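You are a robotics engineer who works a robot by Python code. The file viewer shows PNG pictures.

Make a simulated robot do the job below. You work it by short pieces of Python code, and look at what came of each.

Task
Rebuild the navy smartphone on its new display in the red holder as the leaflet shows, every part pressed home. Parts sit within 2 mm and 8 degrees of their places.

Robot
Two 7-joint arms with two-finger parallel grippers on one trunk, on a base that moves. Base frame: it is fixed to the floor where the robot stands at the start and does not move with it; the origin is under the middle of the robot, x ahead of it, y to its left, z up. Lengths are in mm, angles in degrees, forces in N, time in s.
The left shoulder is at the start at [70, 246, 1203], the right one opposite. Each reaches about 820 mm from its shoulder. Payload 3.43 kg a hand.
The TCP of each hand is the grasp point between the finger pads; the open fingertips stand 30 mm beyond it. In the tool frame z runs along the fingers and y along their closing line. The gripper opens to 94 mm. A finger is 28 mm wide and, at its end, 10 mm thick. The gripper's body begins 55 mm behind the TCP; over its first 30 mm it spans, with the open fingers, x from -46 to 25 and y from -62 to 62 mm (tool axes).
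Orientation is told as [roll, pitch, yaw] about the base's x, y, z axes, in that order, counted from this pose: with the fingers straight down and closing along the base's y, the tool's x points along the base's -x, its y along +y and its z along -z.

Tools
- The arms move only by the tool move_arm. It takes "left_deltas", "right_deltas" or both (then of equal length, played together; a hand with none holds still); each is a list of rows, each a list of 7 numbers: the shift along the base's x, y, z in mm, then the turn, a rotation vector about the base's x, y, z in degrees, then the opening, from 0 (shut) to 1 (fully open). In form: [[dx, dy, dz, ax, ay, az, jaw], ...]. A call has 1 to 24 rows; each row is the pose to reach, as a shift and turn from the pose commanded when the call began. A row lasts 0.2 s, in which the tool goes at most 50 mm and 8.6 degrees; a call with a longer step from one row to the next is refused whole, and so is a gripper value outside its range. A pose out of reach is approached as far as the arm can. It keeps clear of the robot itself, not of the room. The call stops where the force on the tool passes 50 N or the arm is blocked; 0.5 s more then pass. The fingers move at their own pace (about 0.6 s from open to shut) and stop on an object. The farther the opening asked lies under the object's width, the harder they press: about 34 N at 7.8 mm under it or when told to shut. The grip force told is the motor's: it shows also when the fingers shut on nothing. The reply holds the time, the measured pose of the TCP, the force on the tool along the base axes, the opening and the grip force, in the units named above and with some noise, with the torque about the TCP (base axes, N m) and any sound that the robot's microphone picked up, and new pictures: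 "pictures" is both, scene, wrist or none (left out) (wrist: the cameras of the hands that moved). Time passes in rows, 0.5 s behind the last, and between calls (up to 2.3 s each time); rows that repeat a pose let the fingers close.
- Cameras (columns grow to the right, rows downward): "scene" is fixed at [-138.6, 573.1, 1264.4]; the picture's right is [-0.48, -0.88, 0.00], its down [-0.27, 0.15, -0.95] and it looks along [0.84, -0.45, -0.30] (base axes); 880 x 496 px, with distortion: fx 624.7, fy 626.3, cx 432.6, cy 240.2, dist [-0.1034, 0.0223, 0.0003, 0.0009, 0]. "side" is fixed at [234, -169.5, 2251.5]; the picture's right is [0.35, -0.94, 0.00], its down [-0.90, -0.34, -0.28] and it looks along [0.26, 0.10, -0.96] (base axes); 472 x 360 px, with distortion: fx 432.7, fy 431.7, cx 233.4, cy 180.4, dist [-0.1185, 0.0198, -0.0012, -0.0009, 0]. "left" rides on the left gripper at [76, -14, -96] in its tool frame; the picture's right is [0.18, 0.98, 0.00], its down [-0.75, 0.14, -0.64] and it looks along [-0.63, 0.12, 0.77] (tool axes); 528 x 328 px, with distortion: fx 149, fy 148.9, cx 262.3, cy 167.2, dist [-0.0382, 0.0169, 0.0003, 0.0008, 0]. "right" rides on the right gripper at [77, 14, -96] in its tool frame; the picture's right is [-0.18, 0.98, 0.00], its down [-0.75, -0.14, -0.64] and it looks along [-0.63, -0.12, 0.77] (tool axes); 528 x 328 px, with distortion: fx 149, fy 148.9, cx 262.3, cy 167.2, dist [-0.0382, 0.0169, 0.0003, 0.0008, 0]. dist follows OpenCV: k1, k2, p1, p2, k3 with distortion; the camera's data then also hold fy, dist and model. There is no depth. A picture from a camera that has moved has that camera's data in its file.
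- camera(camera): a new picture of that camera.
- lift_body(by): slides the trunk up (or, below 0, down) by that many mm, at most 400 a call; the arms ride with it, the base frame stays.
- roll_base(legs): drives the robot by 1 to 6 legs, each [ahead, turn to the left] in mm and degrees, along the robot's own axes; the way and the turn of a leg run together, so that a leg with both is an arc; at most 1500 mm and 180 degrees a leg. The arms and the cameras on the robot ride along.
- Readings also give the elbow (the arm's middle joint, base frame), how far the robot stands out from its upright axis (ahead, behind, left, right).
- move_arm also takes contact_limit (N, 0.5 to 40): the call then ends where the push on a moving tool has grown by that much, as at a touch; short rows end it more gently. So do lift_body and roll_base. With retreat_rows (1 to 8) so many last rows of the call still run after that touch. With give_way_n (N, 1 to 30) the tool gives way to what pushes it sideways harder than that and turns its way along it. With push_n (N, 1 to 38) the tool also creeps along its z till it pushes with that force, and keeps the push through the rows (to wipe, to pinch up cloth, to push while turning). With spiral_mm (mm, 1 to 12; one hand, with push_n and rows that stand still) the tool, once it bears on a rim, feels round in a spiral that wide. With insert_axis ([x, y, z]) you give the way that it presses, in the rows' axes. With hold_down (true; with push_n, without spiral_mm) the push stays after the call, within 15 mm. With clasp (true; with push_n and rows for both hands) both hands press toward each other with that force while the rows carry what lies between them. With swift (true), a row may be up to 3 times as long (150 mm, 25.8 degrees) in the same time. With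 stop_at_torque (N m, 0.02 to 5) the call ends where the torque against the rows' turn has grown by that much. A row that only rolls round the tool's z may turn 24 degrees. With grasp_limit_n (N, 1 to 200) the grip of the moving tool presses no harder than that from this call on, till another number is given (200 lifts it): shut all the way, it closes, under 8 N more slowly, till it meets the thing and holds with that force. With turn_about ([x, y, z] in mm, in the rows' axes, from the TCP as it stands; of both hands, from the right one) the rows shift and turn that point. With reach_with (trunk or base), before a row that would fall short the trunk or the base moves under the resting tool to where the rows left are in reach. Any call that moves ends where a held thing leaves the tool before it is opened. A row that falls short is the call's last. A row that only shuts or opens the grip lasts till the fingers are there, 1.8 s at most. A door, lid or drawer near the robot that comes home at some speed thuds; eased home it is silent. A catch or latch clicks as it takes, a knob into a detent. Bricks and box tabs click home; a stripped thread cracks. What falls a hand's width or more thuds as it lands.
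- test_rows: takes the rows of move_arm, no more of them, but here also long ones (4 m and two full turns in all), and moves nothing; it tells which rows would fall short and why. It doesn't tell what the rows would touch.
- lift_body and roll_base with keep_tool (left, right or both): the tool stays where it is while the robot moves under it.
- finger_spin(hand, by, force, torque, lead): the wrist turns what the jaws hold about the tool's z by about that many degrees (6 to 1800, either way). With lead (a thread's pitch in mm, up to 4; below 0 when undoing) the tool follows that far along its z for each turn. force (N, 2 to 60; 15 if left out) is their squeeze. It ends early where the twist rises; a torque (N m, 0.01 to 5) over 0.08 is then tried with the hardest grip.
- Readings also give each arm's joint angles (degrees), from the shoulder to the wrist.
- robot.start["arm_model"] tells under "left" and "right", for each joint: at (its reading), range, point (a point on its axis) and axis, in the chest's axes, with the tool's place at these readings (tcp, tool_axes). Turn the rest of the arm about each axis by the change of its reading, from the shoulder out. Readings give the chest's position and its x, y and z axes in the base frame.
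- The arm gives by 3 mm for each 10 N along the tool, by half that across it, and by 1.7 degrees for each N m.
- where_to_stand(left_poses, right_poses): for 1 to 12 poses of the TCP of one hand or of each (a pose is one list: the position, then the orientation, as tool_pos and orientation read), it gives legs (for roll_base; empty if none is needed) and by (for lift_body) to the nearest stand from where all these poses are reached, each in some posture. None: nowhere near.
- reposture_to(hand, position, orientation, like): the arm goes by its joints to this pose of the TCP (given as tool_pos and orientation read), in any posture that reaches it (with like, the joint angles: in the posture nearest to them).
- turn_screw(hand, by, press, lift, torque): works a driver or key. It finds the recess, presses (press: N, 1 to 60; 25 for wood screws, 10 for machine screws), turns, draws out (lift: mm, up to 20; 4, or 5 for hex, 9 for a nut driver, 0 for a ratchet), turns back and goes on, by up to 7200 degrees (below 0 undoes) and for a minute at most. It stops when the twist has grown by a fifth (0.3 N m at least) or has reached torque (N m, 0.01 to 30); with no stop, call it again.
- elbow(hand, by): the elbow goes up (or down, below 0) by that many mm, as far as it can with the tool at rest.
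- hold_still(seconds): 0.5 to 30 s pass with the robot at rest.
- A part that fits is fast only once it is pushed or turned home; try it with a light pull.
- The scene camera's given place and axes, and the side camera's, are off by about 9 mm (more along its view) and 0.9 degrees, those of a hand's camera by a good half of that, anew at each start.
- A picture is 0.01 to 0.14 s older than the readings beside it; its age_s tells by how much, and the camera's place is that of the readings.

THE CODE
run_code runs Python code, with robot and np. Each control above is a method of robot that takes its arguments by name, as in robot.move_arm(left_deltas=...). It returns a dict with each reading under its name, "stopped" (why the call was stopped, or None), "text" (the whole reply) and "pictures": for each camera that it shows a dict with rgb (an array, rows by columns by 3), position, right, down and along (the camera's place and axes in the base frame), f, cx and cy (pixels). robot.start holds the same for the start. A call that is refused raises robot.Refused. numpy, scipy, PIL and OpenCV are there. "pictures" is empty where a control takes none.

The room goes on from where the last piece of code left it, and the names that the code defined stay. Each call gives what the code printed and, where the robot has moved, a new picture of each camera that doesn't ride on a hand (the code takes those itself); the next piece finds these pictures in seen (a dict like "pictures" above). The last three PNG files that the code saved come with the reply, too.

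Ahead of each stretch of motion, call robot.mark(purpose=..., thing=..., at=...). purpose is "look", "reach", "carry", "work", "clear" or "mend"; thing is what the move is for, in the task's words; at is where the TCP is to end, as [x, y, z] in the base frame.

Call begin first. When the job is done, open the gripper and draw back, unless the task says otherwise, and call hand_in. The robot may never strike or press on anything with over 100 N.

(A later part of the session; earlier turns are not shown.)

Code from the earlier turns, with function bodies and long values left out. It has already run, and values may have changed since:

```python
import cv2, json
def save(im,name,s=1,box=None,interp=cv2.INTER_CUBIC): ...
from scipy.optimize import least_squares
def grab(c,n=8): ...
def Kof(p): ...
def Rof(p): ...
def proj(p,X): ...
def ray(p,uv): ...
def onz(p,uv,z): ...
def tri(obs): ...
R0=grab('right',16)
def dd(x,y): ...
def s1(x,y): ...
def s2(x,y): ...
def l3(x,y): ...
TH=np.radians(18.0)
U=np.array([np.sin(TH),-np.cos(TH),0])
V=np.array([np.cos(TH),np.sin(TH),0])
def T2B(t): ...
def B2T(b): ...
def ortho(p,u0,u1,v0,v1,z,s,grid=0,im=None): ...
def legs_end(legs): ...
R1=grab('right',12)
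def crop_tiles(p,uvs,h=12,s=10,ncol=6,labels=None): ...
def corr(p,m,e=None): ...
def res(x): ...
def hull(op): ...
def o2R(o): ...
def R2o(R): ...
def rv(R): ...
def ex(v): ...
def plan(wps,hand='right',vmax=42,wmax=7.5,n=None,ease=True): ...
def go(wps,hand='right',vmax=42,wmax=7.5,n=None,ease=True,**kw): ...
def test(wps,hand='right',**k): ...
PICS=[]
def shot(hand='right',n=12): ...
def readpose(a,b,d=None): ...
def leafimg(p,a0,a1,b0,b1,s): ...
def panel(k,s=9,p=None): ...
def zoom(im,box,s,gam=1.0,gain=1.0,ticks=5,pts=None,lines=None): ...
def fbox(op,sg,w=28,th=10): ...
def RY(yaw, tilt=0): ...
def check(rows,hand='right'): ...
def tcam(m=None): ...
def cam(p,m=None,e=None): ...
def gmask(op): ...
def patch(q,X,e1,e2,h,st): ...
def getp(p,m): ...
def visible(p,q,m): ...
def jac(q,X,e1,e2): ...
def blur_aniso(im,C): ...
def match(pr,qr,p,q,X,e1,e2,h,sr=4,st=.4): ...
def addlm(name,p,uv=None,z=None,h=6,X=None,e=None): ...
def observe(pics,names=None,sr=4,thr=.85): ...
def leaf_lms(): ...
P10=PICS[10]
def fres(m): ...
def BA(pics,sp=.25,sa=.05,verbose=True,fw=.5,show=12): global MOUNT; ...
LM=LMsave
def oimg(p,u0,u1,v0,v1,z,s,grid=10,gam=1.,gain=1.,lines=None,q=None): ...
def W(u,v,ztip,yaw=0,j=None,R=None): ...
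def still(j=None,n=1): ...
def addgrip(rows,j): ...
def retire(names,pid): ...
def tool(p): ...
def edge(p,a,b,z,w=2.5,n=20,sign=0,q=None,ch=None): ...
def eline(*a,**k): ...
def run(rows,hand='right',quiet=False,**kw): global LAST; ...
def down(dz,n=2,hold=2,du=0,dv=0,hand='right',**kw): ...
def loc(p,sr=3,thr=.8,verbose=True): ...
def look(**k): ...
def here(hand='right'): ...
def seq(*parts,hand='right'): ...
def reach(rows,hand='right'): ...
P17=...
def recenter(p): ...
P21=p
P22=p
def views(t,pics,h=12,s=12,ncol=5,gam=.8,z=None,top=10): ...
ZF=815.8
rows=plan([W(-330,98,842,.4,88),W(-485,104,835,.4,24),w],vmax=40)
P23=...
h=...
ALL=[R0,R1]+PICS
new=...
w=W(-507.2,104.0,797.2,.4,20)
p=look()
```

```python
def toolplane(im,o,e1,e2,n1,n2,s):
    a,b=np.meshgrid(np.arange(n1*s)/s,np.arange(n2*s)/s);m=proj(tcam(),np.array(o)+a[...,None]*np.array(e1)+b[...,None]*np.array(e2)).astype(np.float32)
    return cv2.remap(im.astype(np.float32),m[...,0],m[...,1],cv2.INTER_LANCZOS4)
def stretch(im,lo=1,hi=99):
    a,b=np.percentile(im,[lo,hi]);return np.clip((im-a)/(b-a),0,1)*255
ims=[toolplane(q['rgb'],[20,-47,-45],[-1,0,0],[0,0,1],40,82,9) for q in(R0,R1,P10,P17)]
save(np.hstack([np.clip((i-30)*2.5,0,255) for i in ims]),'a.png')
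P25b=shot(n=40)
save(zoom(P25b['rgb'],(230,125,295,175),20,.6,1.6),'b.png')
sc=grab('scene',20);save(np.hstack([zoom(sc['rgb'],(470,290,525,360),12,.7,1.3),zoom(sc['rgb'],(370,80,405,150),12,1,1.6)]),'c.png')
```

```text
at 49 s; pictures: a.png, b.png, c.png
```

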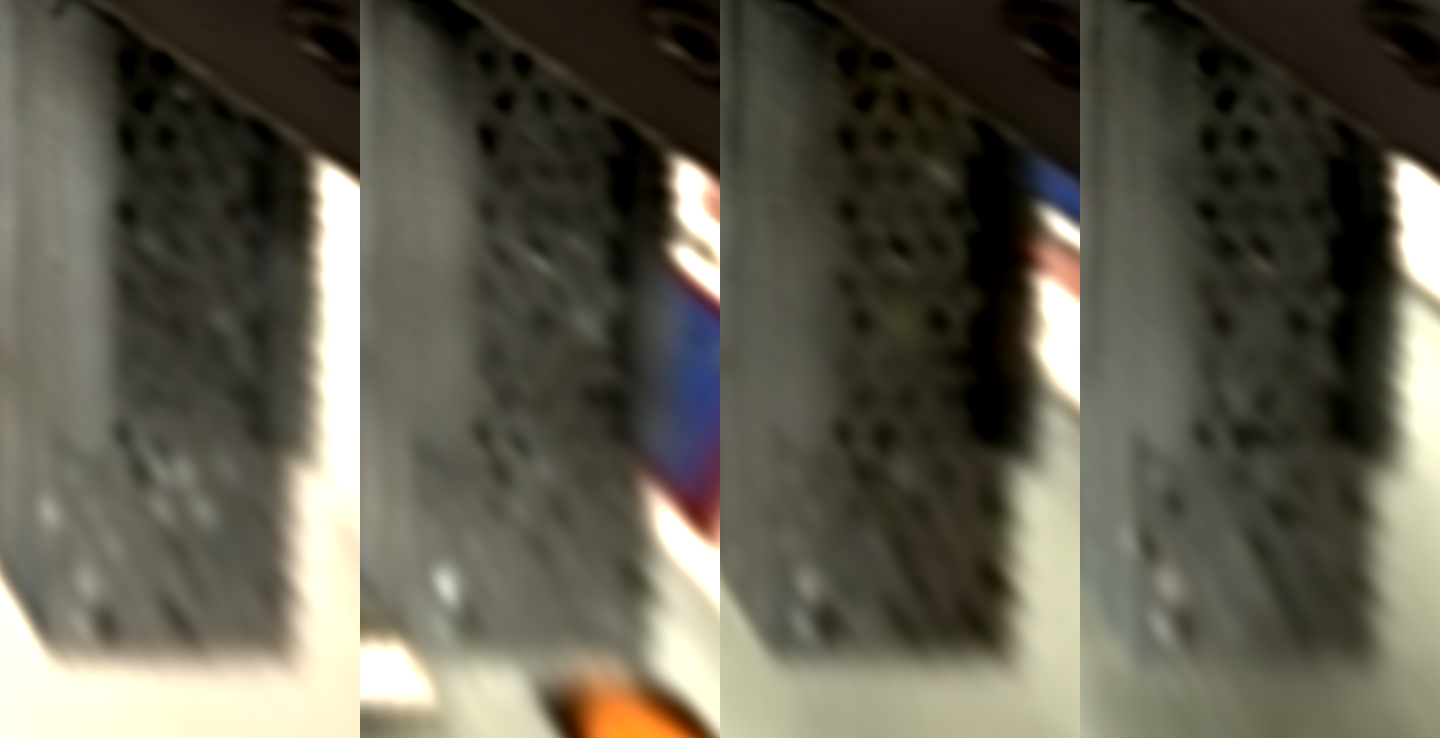

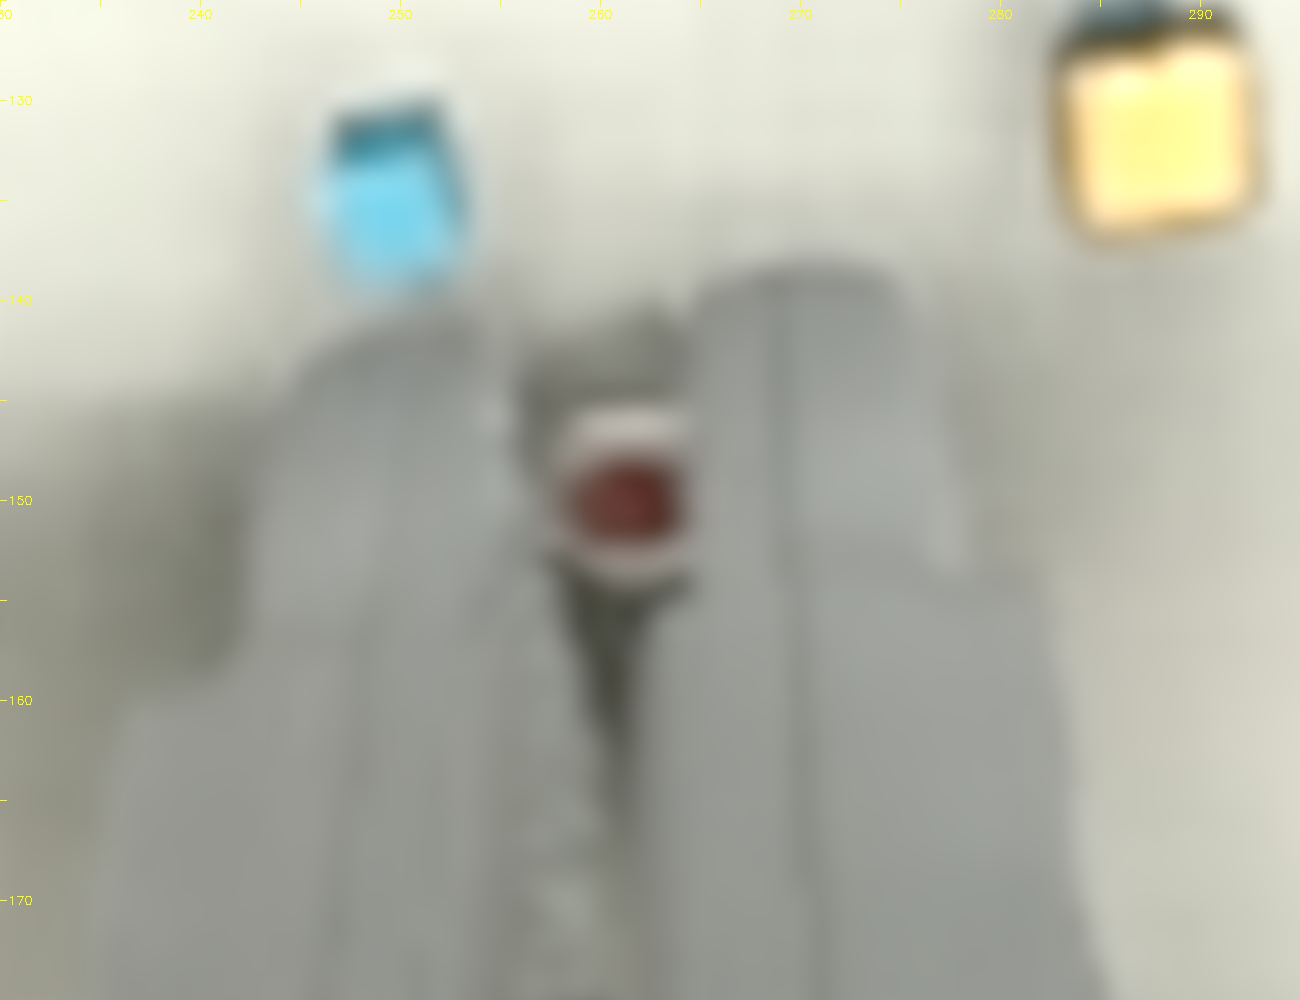

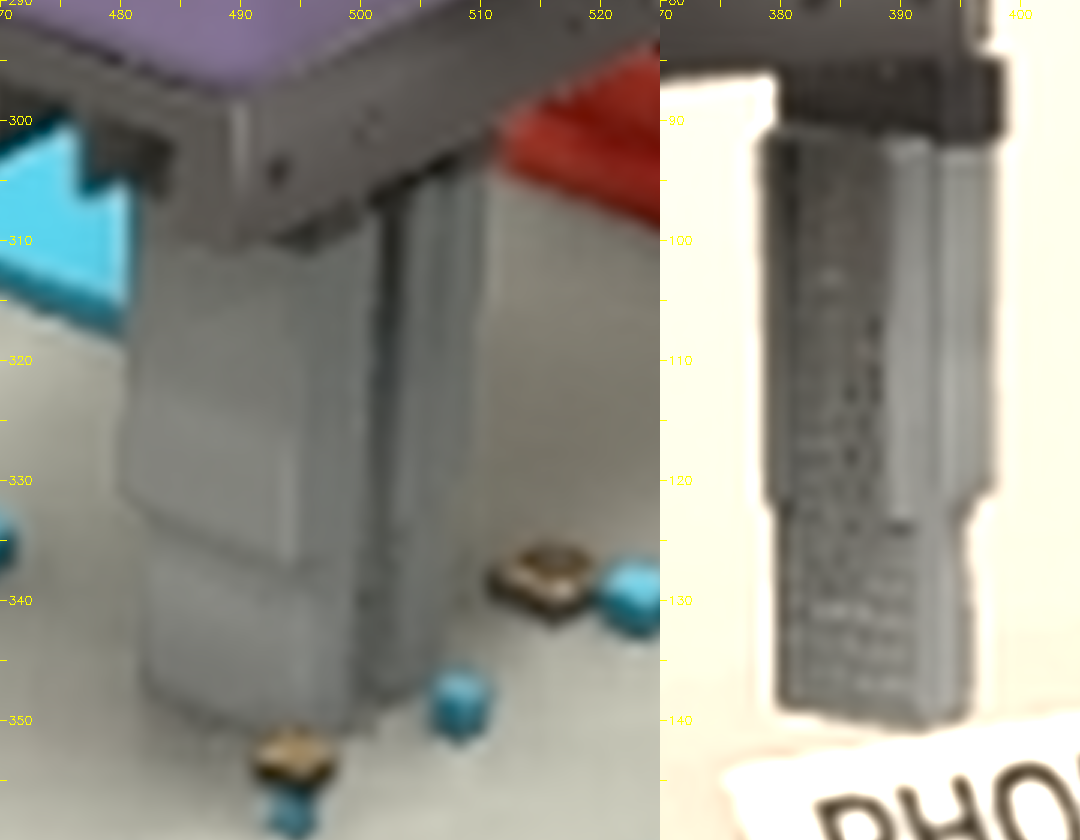

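```python
robot.mark(purpose='mend',thing='vibration motor',at=T2B([-507,110,830.7]).tolist())
r=run(seq(('grip',14),([W(-507.0,110.0,800.7,.4,14)],dict(n=2)),('hold',1)));p=look()
a=oimg(p,-530,-480,80,125,801.5,14,5,gam=.7)
r=run(seq(('grip',0)),grasp_limit_n=5);p=look();P27=p
save(np.hstack([a,oimg(p,-530,-480,80,125,801.5,14,5,gam=.7)]),'a.png')
```

```text
t50.2 tip [-507.43  110.74  801.9 ] err [-0.48  0.85  1.2 ] rot [-0.16  0.16 -0.3 ] F [-0.22  0.28 -0.8 ] Tq [0.01 0.01 0.03] op 14.3 gf 0.0 stop None []
pic 27 n 19 tip [-507.48  110.2   801.13] vs cmd [-0.52  0.28  0.43] yaw 0.15 res 0.09
t51.0 tip [-507.15  110.97  801.5 ] err [-0.2   1.07  0.8 ] rot [-0.16  0.16 -0.3 ] F [ 0.14 -0.05  0.22] Tq [-0.03 -0.01  0.03] op 9.0 gf 15.5 stop None []
pic 28 n 20 tip [-507.23  110.37  800.67] vs cmd [-0.29  0.46 -0.03] yaw 0.16 res 0.09
at 51 s; pictures: scene, side, a.png
```

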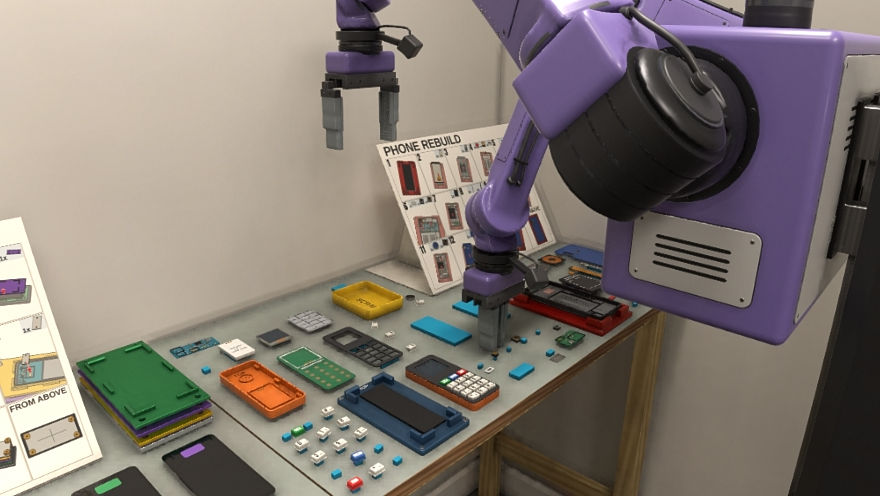

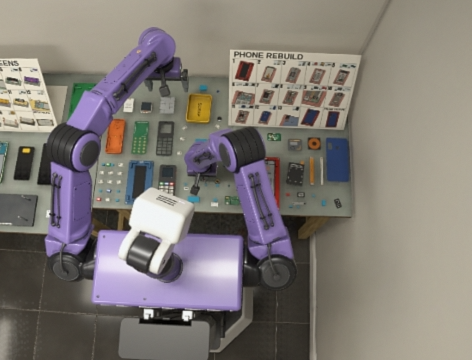

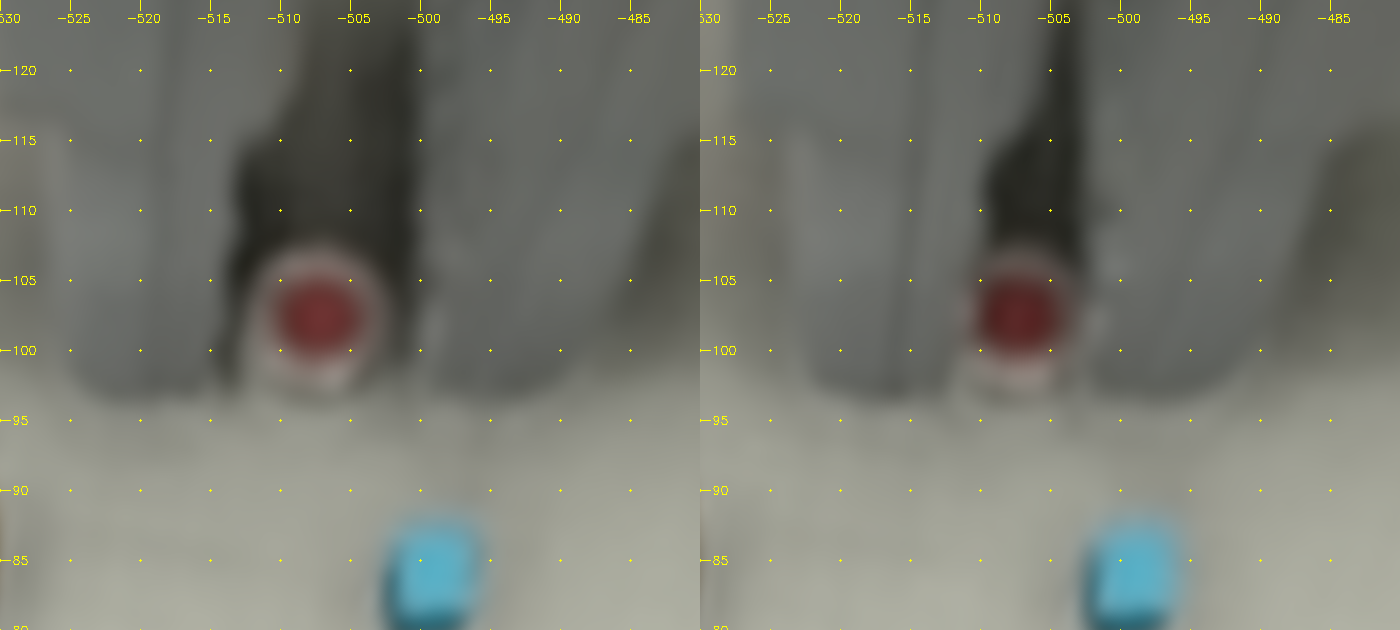

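```python
def WP(u,v,ztip,yaw,px=0,py=0,j=None):
    R=RY(yaw);return (T2B([u,v,ztip])-R@[px,py,30.],R,None if j is None else j/94)
def partpos(p,px,py,pz=30):
    tp,tR=tool(p);return B2T(tp+tR@[px,py,pz])
retire(['motorT'],23)
w=WP(-326,38.9,826,-89.6,8)
rows=seq(([W(-507,110,812,.4)],dict(n=1)),([WP(-480,95,830,-10,8),WP(-350,47,836,-80,8),w],{}))
if reach(rows):
    robot.mark(purpose='carry',thing='vibration motor',at=w[0].tolist())
    r=run(rows);print(r['right_joint angles']);p=look();P29=p;print(partpos(p,8,0))
    zt=partpos(p,8,0)[2]+.85
    save(p['rgb'],'r.png',3);save(np.hstack([oimg(p,-355,-295,5,70,ZF+1,12,5,gam=.7),oimg(p,-355,-295,5,70,zt,12,5,gam=.7)]),'a.png')
```

```text
15 every row is in reach
t54.6 tip [-317.35   37.71  826.8 ] err [ 0.65 -1.14  0.8 ] rot [-0.06  0.19  0.  ] F [0.25 0.76 0.1 ] Tq [-0.   -0.01 -0.02] op 9.0 gf 15.0 stop None []
[133.9, -3.5, 3.4, 133.7, -2.7, -0.3, 97.5]
pic 29 n 7 tip [-318.3    39.31  826.38] vs cmd [-0.23  0.48  0.38] yaw -89.62 res 0.14
[-326.3    39.25  826.4 ]
at 55 s; pictures: scene, side, r.png, a.png
```

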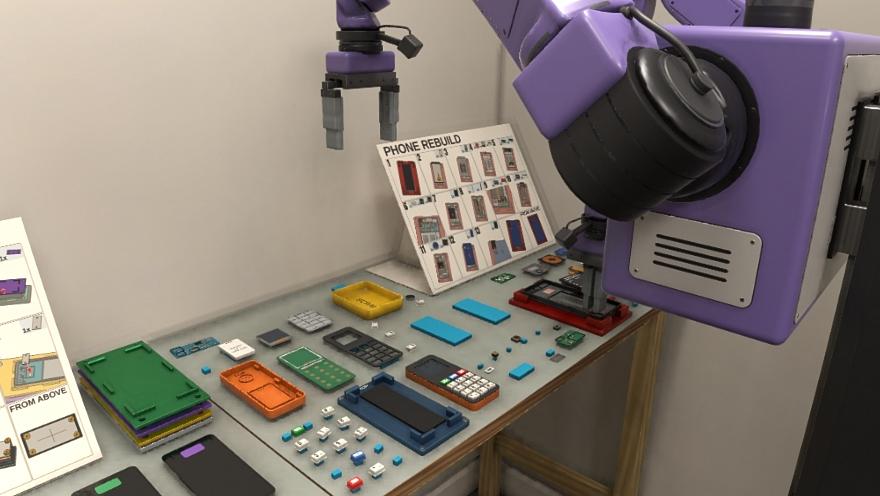

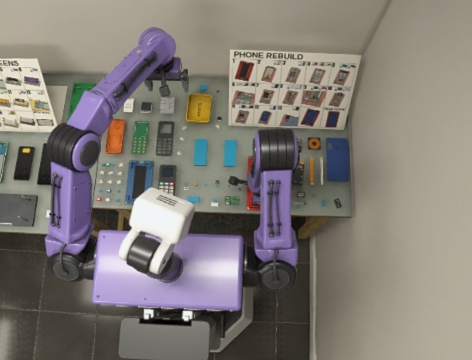

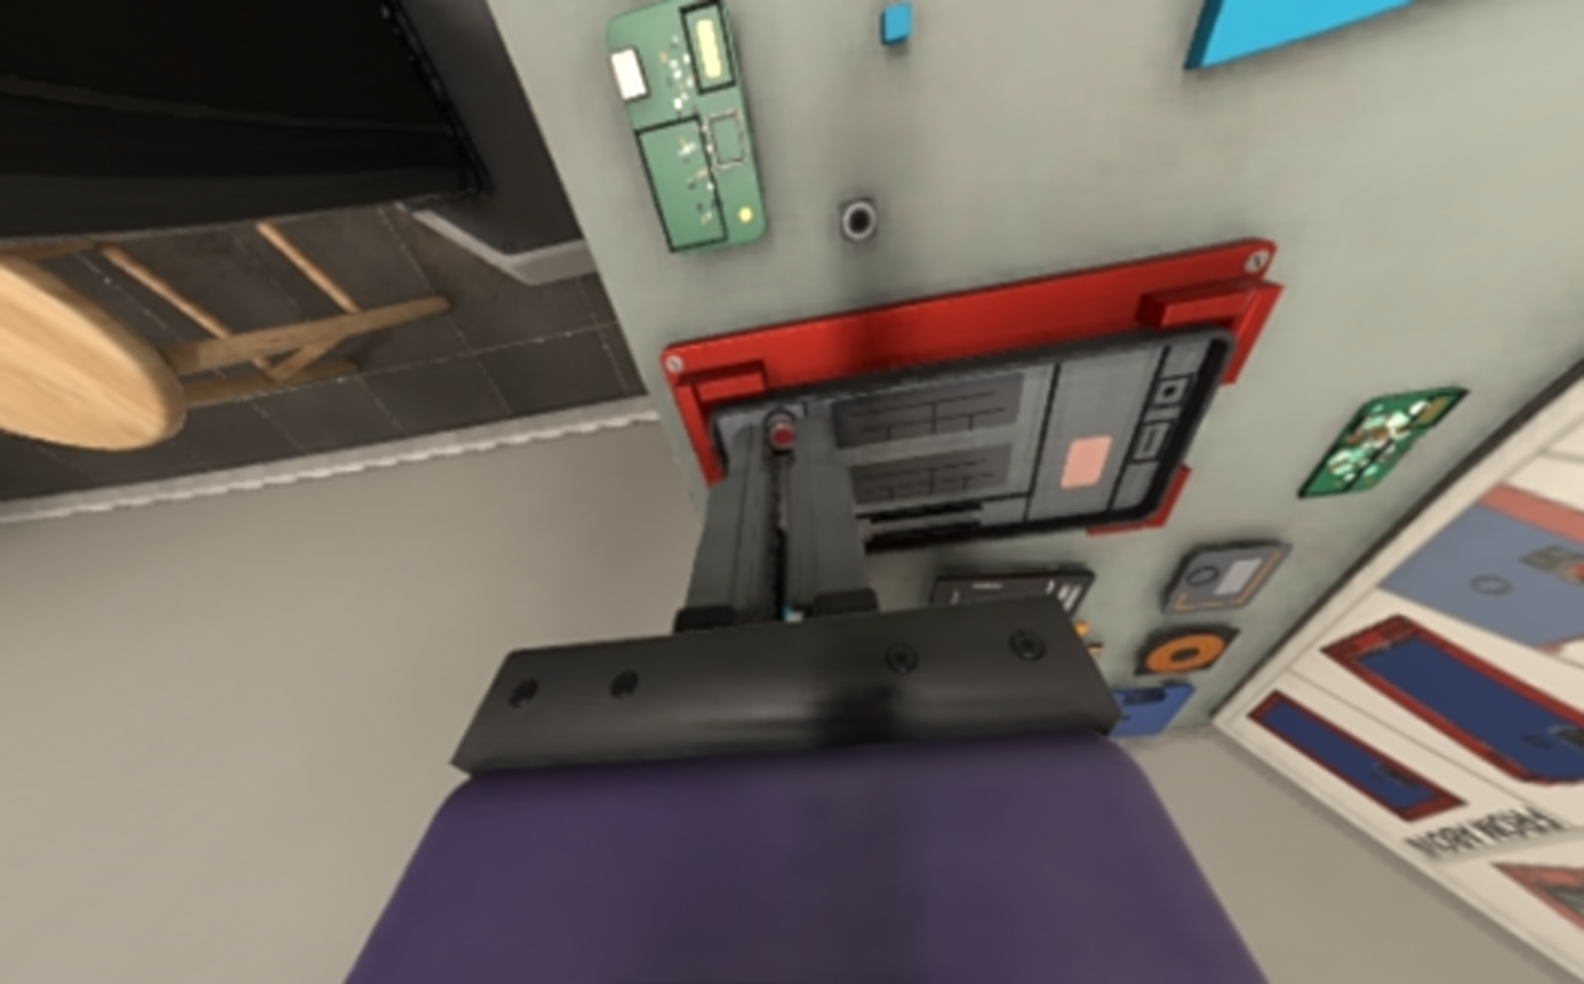

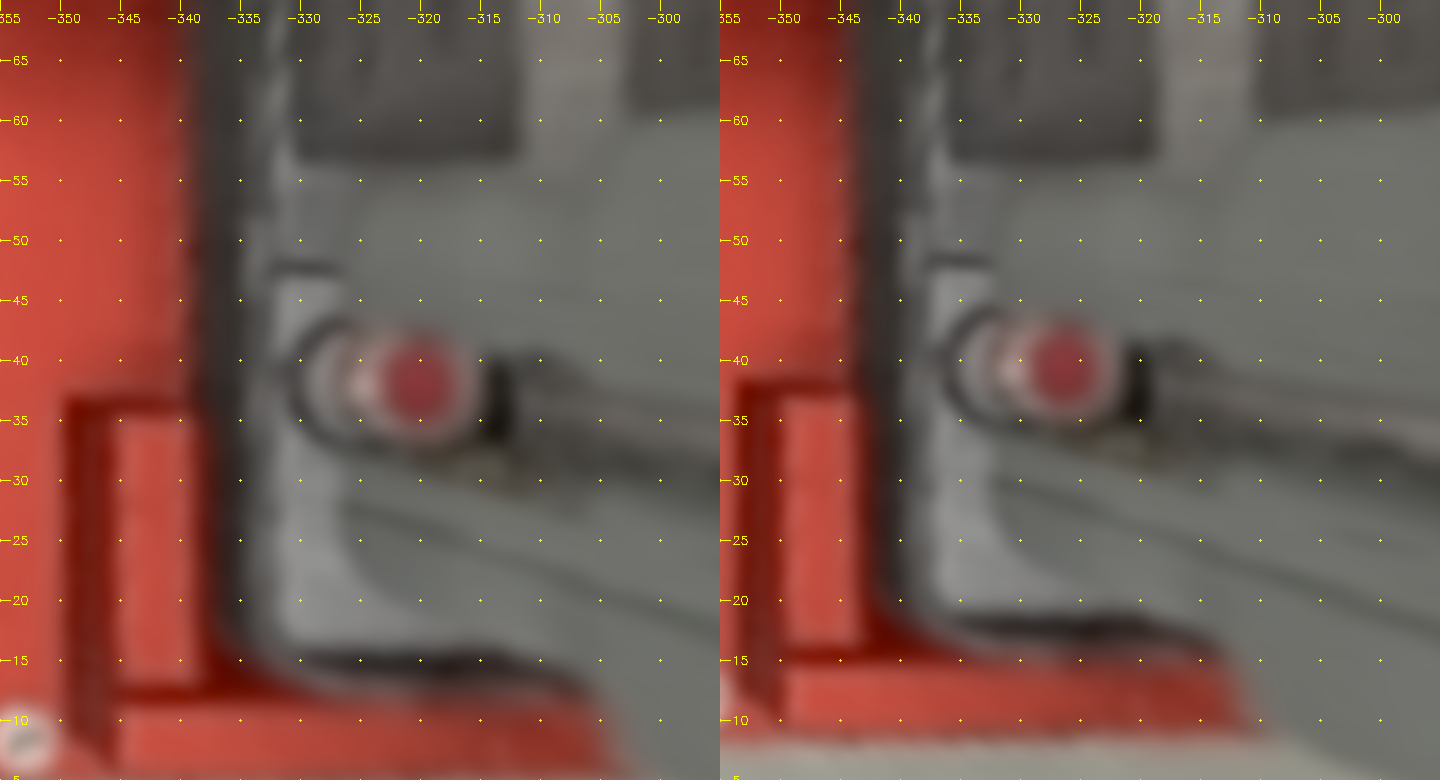

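```python
for n,t,h in[('Fhole',(-316.3,171,ZF),7),('Fslot',(-296,171,ZF+.5),10),('FtAt',(-314,120,ZF),6),('FtBt',(-286,120,ZF),6),('FtAb2',(-313,57,ZF),5),('FtBb2',(-302,57.5,ZF),4)]:
    addlm(n,P29,X=T2B(t),h=h);LM[n]['t0']=23
for n,uv,z,h in[('hsc2',(674,362),806.6,4),('hscT',(1257,262),806.6,4),('subC',(745,214),806,6),('subD',(708,50),806.5,8),('subE',(726,138),806,8),('cam2b',(858,219),802.5,6),('dblk',(1200,55),804.4,5)]:
    addlm(n,P29,l3(*uv),z,h)
for n in ['FtA','FtB','Fpink','FtT','Fring','FtAb','FtBb']: LM[n]['X'][2]=ZF+(.7 if n=='Fring' else 0)
ALL=[R0,R1]+PICS
act=[n for n in LM if not n.startswith('lf')]
for it in range(2): observe(ALL,act,sr=4 if it==0 else 3);BA(ALL,verbose=it==1,show=9)
for n,l in LM.items():
    if id(P29) in l['obs']: print(n,B2T(l['X']),len(l['obs']),np.round(proj(cam(P29),l['X'])-l['obs'][id(P29)][1],2))
p=P29;print(partpos(p,8,0));zt=partpos(p,8,0)[2]+.85
save(np.hstack([oimg(p,-345,-305,20,60,ZF+.7,12,5,gam=.7),oimg(p,-345,-305,20,60,zt,12,5,gam=.7),oimg(P22,-345,-305,20,60,ZF+.7,12,5,gam=1)]),'a.png')
save(np.hstack([oimg(p,-345,-255,100,190,ZF,8,5,gam=.7),oimg(P22,-345,-255,100,190,ZF,8,5,gam=.7)]),'b.png')
```

```text
mount [ 0.83 -4.25 -8.55 -0.   -0.01 -0.28] sd [0.21 0.3  0.38 0.03 0.04 0.04] cam in tool [ 85.45  16.43 -99.82] (array([ 1.43, -0.33,  0.87,  0.43, -0.38,  0.55, -0.95,  0.49,  0.18, -0.16]), np.float64(13.60569414703418))
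21 26 med 0.03 [ 0.06 -0.94 -0.01] [-0.01 -0.01 -0.02]
22 26 med 0.02 [-0.02 -0.12  0.38] [ 0.01  0.   -0.05]
23 27 med 0.05 [-0.19  0.01  0.33] [ 0.02  0.01 -0.08]
24 21 med 0.03 [-0.74 -0.87 -0.4 ] [ 0.03 -0.02 -0.04]
25 23 med 0.03 [ 0.22 -0.05 -0.03] [ 0.02 -0.01 -0.06]
26 22 med 0.03 [0.04 0.49 0.07] [-0.06  0.02 -0.23]
27 22 med 0.03 [-0.15 -0.28  0.37] [-0.   -0.01 -0.  ]
28 22 med 0.03 [-0.07 -0.22  0.17] [-0.02 -0.   -0.  ]
29 17 med 0.05 [-0.48  0.1  -0.18] [ 0.02  0.01 -0.1 ]
screwTL [-349.88  188.92  807.44] 8 [0.26 0.02]
oldb [-260.01  272.73  801.48] 7 [-0.16 -0.02]
cam2 [-379.88   70.47  804.9 ] 11 [-0.03 -0.02]
FtT [-306.69  118.68  817.58] 6 [-0.05  0.09]
hsc [-349.9     5.17  807.94] 11 [-0.05 -0.15]
Fhole [-316.7   169.86  817.2 ] 3 [-0.06 -0.06]
Fslot [-296.88  169.41  818.23] 2 [-0.06  0.  ]
FtAt [-314.73  118.67  817.6 ] 9 [-0.39  0.05]
FtBt [-286.63  119.35  817.15] 9 [ 0.1  -0.03]
FtAb2 [-313.72   57.15  817.69] 9 [0.43 0.11]
FtBb2 [-303.99   54.12  818.29] 4 [-2.74  0.02]
hsc2 [-350.46    5.14  807.84] 12 [-0.07 -0.17]
hscT [-350.21  187.77  807.72] 6 [-0.03 -0.01]
subC [-388.52   39.52  808.32] 2 [0.04 0.01]
subD [-422.56   38.42  806.56] 2 [0.03 0.01]
subE [-406.01   38.45  806.  ] 1 [ 0.15 -0.16]
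cam2b [-381.24   71.14  805.06] 17 [0.04 0.02]
dblk [-400.22  155.82  802.5 ] 7 [0.07 0.  ]
[-325.94   39.1   826.08]
at 55 s; pictures: a.png, b.png
```

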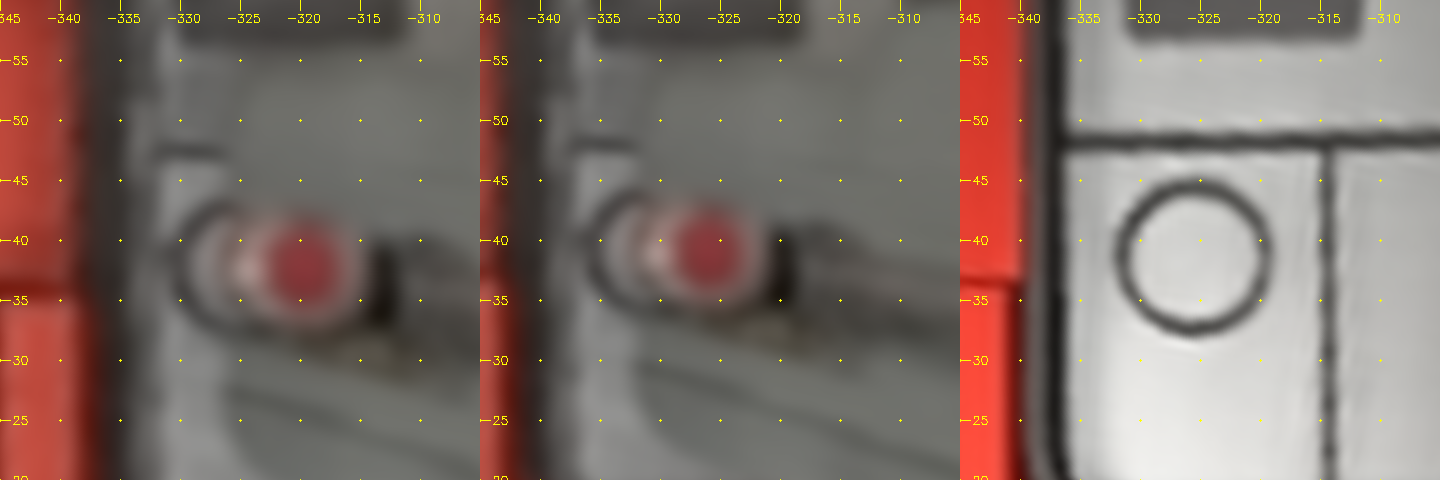

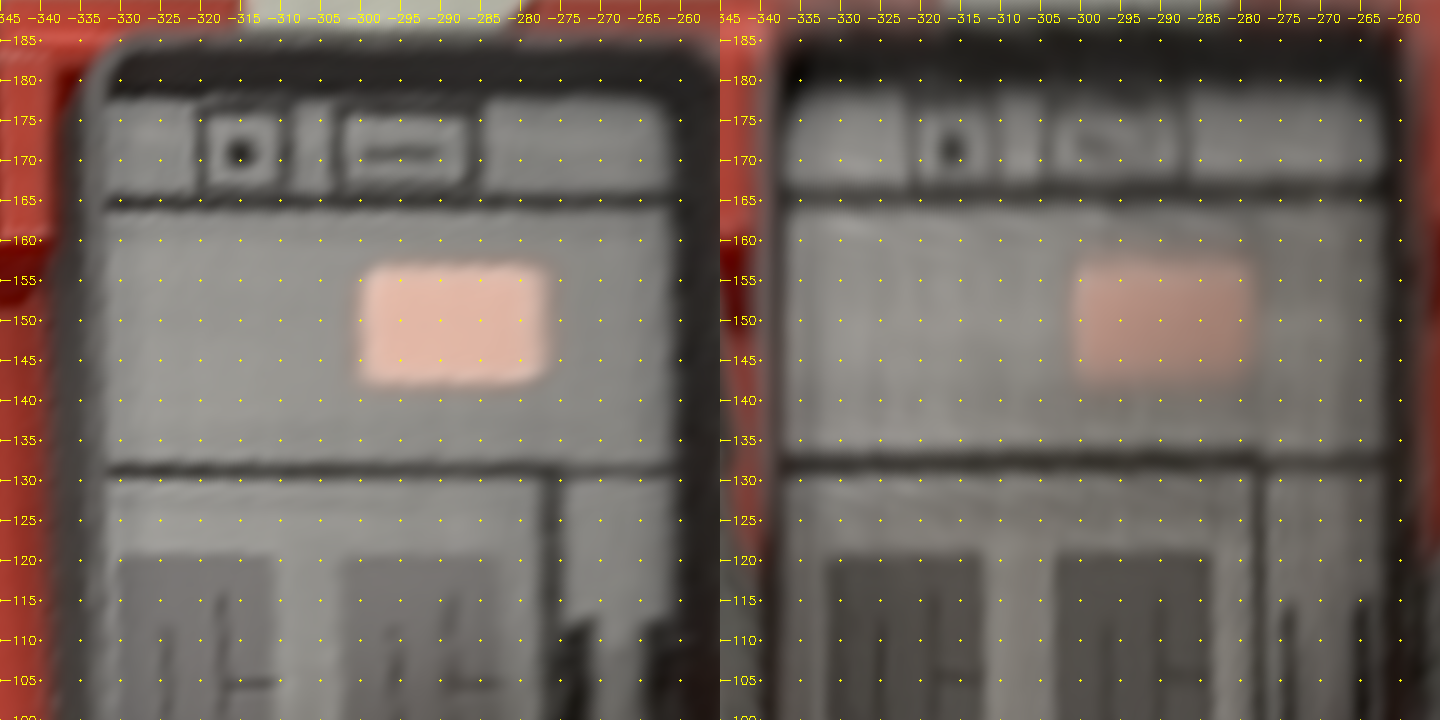

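```python
PICS[26]['skip']=True
def allp(): return [p for p in [R0,R1]+PICS if not p.get('skip')]
for l in LM.values(): l['obs'].pop(id(PICS[26]),None)
LM.pop('FtBb2');LM.pop('FtAb2')
for it in range(2): observe(allp(),None,sr=3);BA(allp(),verbose=it==1,show=3,fw=1.)
def blob(p,t,r,fn,it=3,frac=.4):
    q=cam(p);X=T2B(t)
    for i in range(it):
        g=np.arange(-r,r+.05,.1);a,b=np.meshgrid(g,g);im=getp(p,patch(q,X,U,V,r,.1)[:len(g),:len(g)]);a=a[:im.shape[0],:im.shape[1]];b=b[:im.shape[0],:im.shape[1]]
        s=fn(im);m=a*a+b*b<r*r;lo,hi=np.percentile(s[m],[5,99]);w=np.clip((s-lo)/(hi-lo)-frac,0,.3)*m
        X=X+U*(w*a).sum()/w.sum()+V*(w*b).sum()/w.sum()
    return proj(q,X)
red=lambda im:(im[...,0]-im[...,1])/(im[...,0]+im[...,1]+1)
o=[(cam(PICS[i]),blob(PICS[i],[-507.5,97,802.5],6,red)) for i in(12,13,15,17,23,24)]
X,e=tri(o);print('motor',B2T(X),e);zm=X[2]
def intool(p,X):
    tp,tR=tool(p);return (X-tp)@tR
Xg=onz(cam(P27),blob(P27,[-507.2,102,zm],5,red),zm);mt=intool(P27,Xg);print('in tool',mt,'tip at table',partpos(PICS[24],0,0))
pp=partpos(P29,*mt);print('now',pp,B2T(onz(cam(P29),blob(P29,pp,5,red),pp[2])))
for n in['Fring','Fhole','Fslot','Fpink','FtA','FtB','FtT','FtAt','FtBt','hsc','hscT','oldb','bC1','dblk','blk1']: print(n,B2T(LM[n]['X']),len(LM[n]['obs']),LM[n].get('sd'))
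```

```text
mount [ 0.75 -4.17 -8.89  0.01 -0.02 -0.25] sd [0.24 0.41 0.46 0.04 0.04 0.04] cam in tool [  85.61   16.38 -100.13] (array([ 1.62, -0.33,  1.05,  0.42, -0.38,  0.53, -0.94,  0.48,  0.28, -0.17]), np.float64(13.634940477413688))
27 21 med 0.03 [-0.17 -0.14  0.37] [-0.   -0.   -0.01]
28 21 med 0.02 [-0.09 -0.07  0.17] [-0.02  0.   -0.01]
29 15 med 0.04 [-0.28 -0.01 -0.21] [ 0.02  0.01 -0.12]
motor [-507.     96.91  802.82] [array([-0., -0.]), array([ 0. , -0.1]), array([ 0.2, -0. ]), array([-0.2,  0.3]), array([ 0.1, -0. ]), array([0.1, 0. ])]
in tool [ 8.59 -0.17 28.03] tip at table [-507.64  104.7   799.35]
now [-326.32   38.81  828.02] [-326.39   38.88  828.02]
Fring [-325.91   39.36  813.11] 2 [ 2.47  2.01 14.26]
Fhole [-316.69  169.54  817.69] 2 [0.54 0.29 0.77]
Fslot [-296.77  169.21  818.52] 2 [0.71 0.52 0.78]
Fpink [-289.15  150.83  815.08] 2 [10.84  1.43 10.11]
FtA [-321.76   94.32  812.38] 2 [ 7.19  2.98 12.56]
FtB [-293.07   93.26  814.  ] 2 [ 7.95  0.47 12.43]
FtT [-306.62  118.52  817.87] 5 [0.28 0.27 0.61]
FtAt [-314.67  118.4   817.97] 8 [0.26 0.27 0.6 ]
FtBt [-286.56  119.14  817.39] 8 [0.28 0.29 0.61]
hsc [-349.88    5.04  808.29] 11 [0.22 0.25 0.63]
hscT [-350.07  187.66  807.95] 6 [0.26 0.27 0.61]
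oldb [-259.77  272.61  801.71] 7 [0.22 0.32 0.6 ]
bC1 [-557.87   37.25  805.36] 6 [0.22 0.33 0.84]
dblk [-400.12  155.73  802.72] 6 [0.3  0.24 0.63]
blk1 [-420.03   82.97  803.19] 10 [0.32 0.92 1.22]
at 55 s; pictures: none, as the robot has not moved
```

```python
ZF=817.7
for n in['Fring','Fpink','FtA','FtB','FtAb','FtBb']:
    l=LM[n];l['X']=onz(cam(l['ref']),l['uv'],ZF+(.7 if n=='Fring' else 0));l['fix']=True
from scipy.optimize import minimize
from scipy.ndimage import map_coordinates
def samp(p,q,T):
    m=proj(q,T2B(T));g=p.setdefault('gray',p['rgb'].mean(2));return map_coordinates(g,[m[...,1],m[...,0]],order=3,mode='nearest')
def ringfit(p,u,v,z,r,a0=0,a1=360,fixr=False):
    q=cam(p);a=np.radians(np.linspace(a0,a1,60))
    def f(x):
        rr=r if fixr else x[2];return samp(p,q,np.c_[x[0]+rr*np.cos(a),x[1]+rr*np.sin(a),np.full(60,z)]).mean()
    return minimize(f,[u,v,r],method='Nelder-Mead',options=dict(initial_simplex=np.array([u,v,r])+np.r_[np.zeros((1,3)),.5*np.eye(3)],xatol=.02,fatol=.01)).x
c=ringfit(P22,-325.5,38.3,ZF+.7,5.9);print(c,ringfit(P21,-325.5,38.3,ZF+.7,5.9),ringfit(P29,-325.5,38.3,ZF+.7,c[2],115,245,True))
```

```text
[-325.3    38.      5.84] [-325.25   38.05    5.86] [-324.98   37.71    5.6 ]
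at 55 s; pictures: none, as the robot has not moved
```

```python
def loc(p,sr=3,thr=.8,verbose=True):
    recenter(p);so=None
    for it in range(2):
        observe([p],[n for n in LM if LM[n]['t1']>=p['id']],sr=sr,thr=thr)
        o=[(l['X'],l['obs'][id(p)][1],n) for n,l in LM.items() if id(p) in l['obs'] and (len(l['obs'])>=3 or l.get('fix'))]
        if len(o)<3: break
        X=np.array([a[0] for a in o]);uv=np.array([a[1] for a in o]);s=p.get('sig',.4)
        f=lambda e:np.r_[((proj(cam(p,None,e),X)-uv)/.15).ravel(),e[:3]/(s*1.3),e[3:]/.07]
        so=least_squares(f,p.get('e',np.zeros(6)),loss='soft_l1');p['e']=so.x
    tp,tR=tool(p);p['used']=[a[2] for a in o]
    if verbose: print('pic',p['id'],'n',len(o),'tip',B2T(tp+tR@[0,0,30]),'vs cmd',B2T(tp)-B2T(p.get('cp0',p['cp'])),'yaw %.2f'%(R2o(tR)[2]-np.degrees(TH)),'res %.2f'%(np.median(abs(so.fun[:-6]))*.15 if so else -1))
    return p
r=down(5,du=1.1,dv=-.9,hold=1);p=look();pp=partpos(p,*mt);print(pp,B2T(onz(cam(p),blob(p,pp,5,red),pp[2])))
save(np.hstack([oimg(p,-345,-305,20,60,ZF+.7,16,5,gam=.7),oimg(p,-345,-305,20,60,pp[2],16,5,gam=.7)]),'a.png')
```

```text
t55.4 tip [-317.06   37.94  821.2 ] err [-0.16 -0.02  0.2 ] rot [-0.06  0.19  0.1 ] F [0.16 0.16 0.4 ] Tq [-0.01 -0.02  0.01] op 9.0 gf 14.9 stop None []
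pic 30 n 15 tip [-316.63   37.91  821.08] vs cmd [ 0.32 -0.04  0.08] yaw -89.59 res 0.07
[-325.22   37.68  823.07] [-325.28   37.67  823.07]
at 55 s; pictures: scene, side, a.png
```

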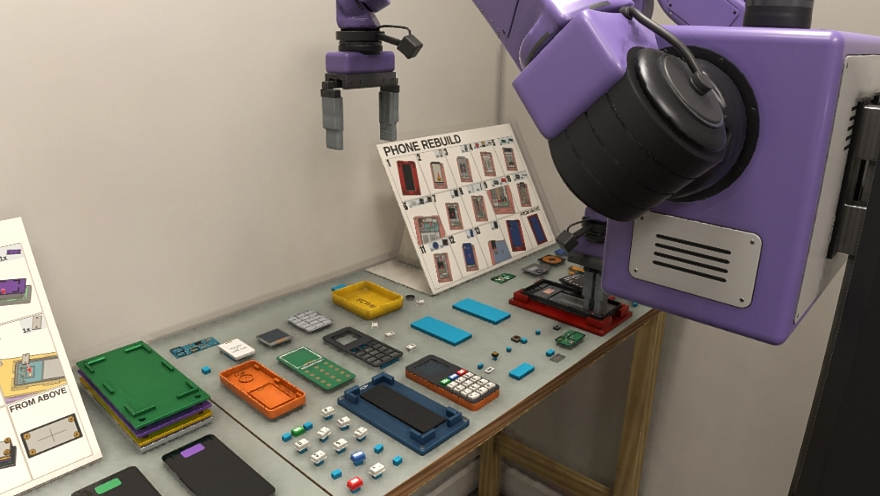

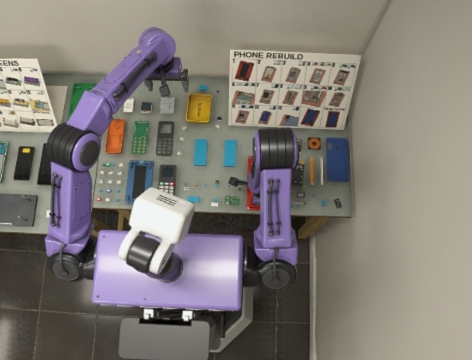

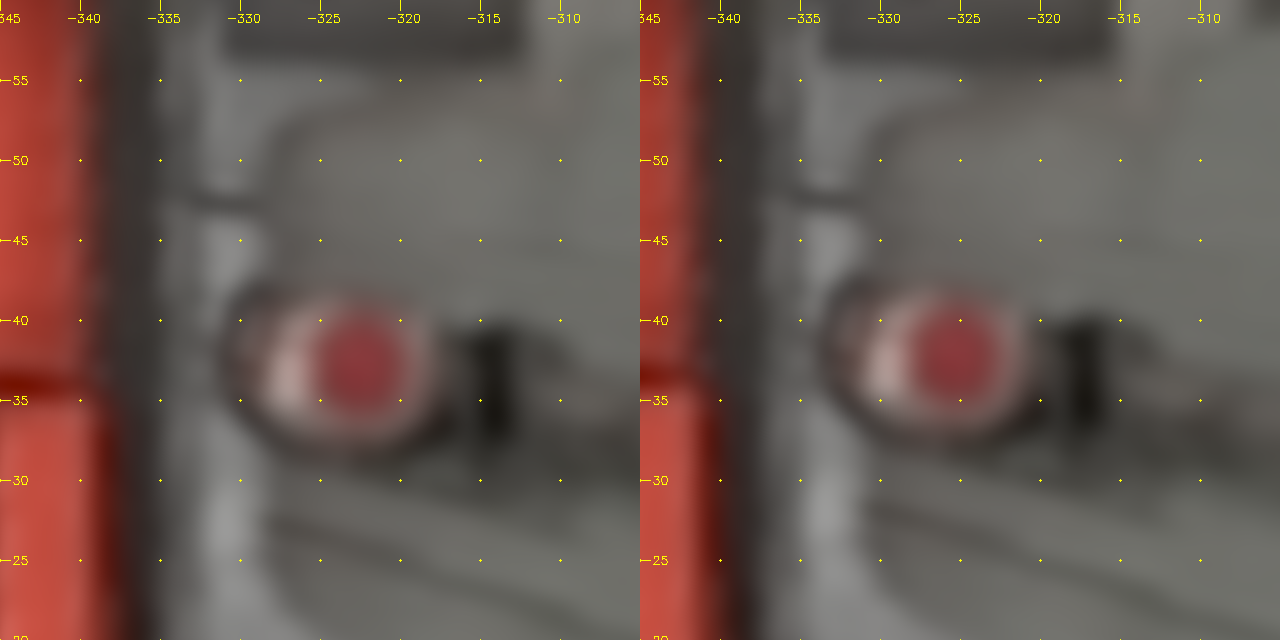

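```python
robot.mark(purpose='work',thing='vibration motor',at=T2B([-316.7,38,848]).tolist())
r=down(4.2,dv=.1);p=look();pp=partpos(p,*mt);print(pp,B2T(onz(cam(p),blob(p,pp,5,red),pp[2])))
save(np.hstack([oimg(p,-345,-305,20,60,ZF+.7,16,5,gam=.7),oimg(p,-345,-305,20,60,pp[2],16,5,gam=.7)]),'a.png')
```

```text
t56.2 tip [-316.53   38.71  819.9 ] err [0.37 0.55 3.1 ] rot [-0.   0.   0.1] F [ 0.67 -0.11  8.43] Tq [ 0.06 -0.02  0.  ] op 9.0 gf 15.3 stop None []
pic 31 n 15 tip [-316.54   37.92  820.17] vs cmd [ 0.37 -0.23  3.37] yaw -89.61 res 0.07
[-325.13   37.69  822.14] [-325.22   37.71  822.14]
at 56 s; pictures: scene, side, a.png
```

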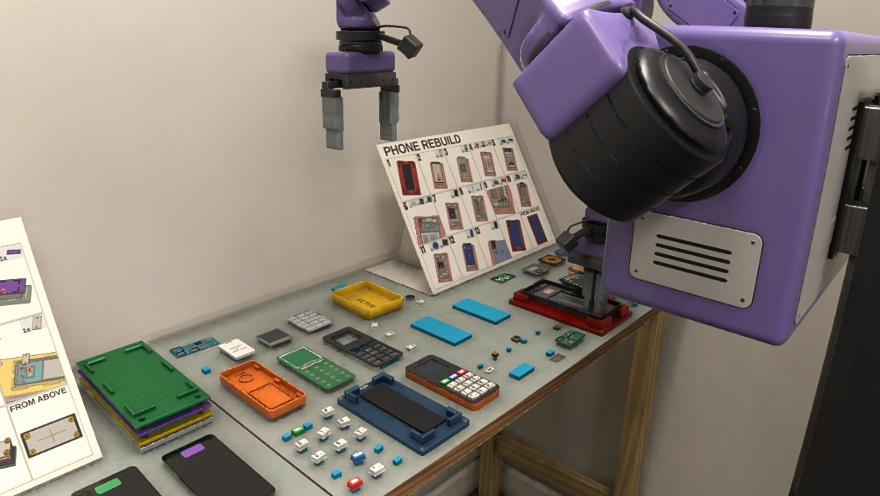

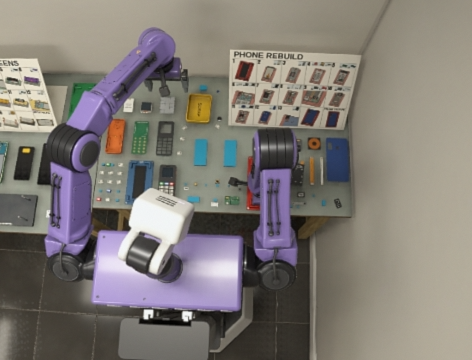

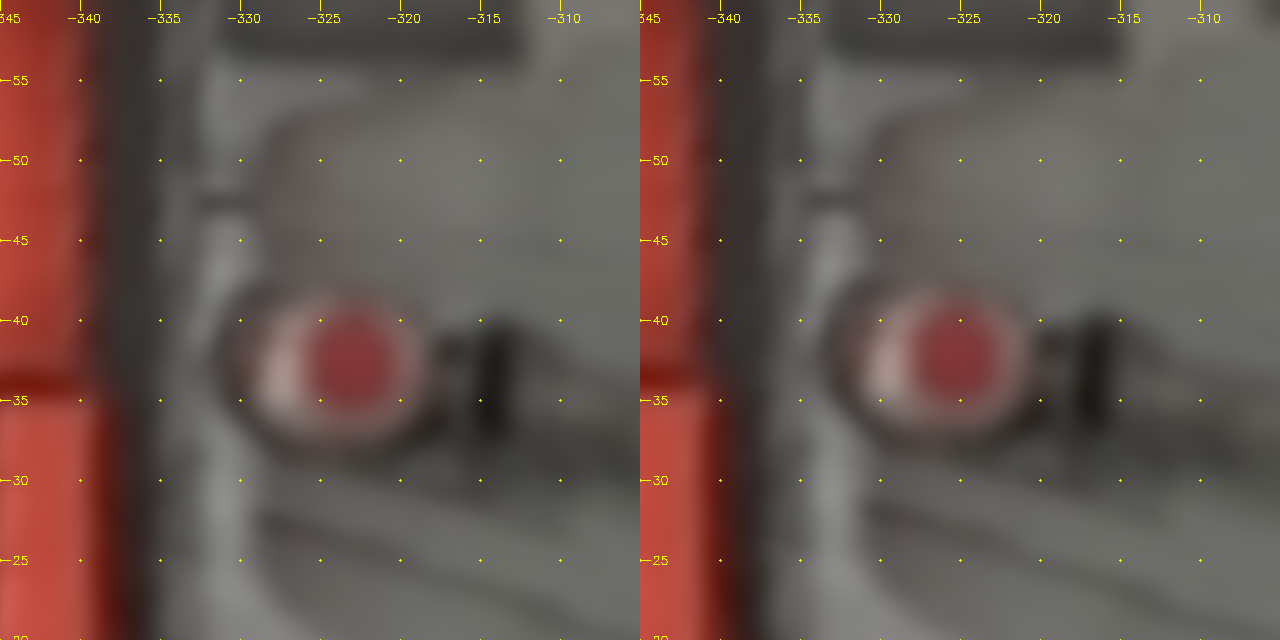

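```python
h=here();print(h)
r=run(seq(([W(h[0],h[1],820.0,-89.6)],dict(n=1)),('hold',1),('grip',13)));p=look()
def show2(p,u,v,z1,z2,hw=20,s=16,gam=.7,name='a.png',hv=None):
    hv=hv or hw
    save(np.hstack([oimg(p,u-hw,u+hw,v-hv,v+hv,z,s,5,gam=gam) for z in(z1,z2)]),name)
show2(p,-325,40,ZF+.7,ZF+2.9);print(B2T(onz(cam(p),blob(p,[-325,38,ZF+2.9],5,red),ZF+2.9)))
```

```text
[-316.9    38.16  816.8 ]
t57.1 tip [-316.64   38.46  820.4 ] err [0.31 0.36 0.4 ] rot [0.06 0.13 0.1 ] F [-0.24 -0.6   1.81] Tq [-0.03 -0.01 -0.04] op 13.1 gf 0.0 stop None []
pic 32 n 17 tip [-316.53   37.71  820.47] vs cmd [ 0.4  -0.44  0.47] yaw -89.59 res 0.12
[-325.13   38.21  820.6 ]
at 57 s; pictures: scene, side, a.png
```

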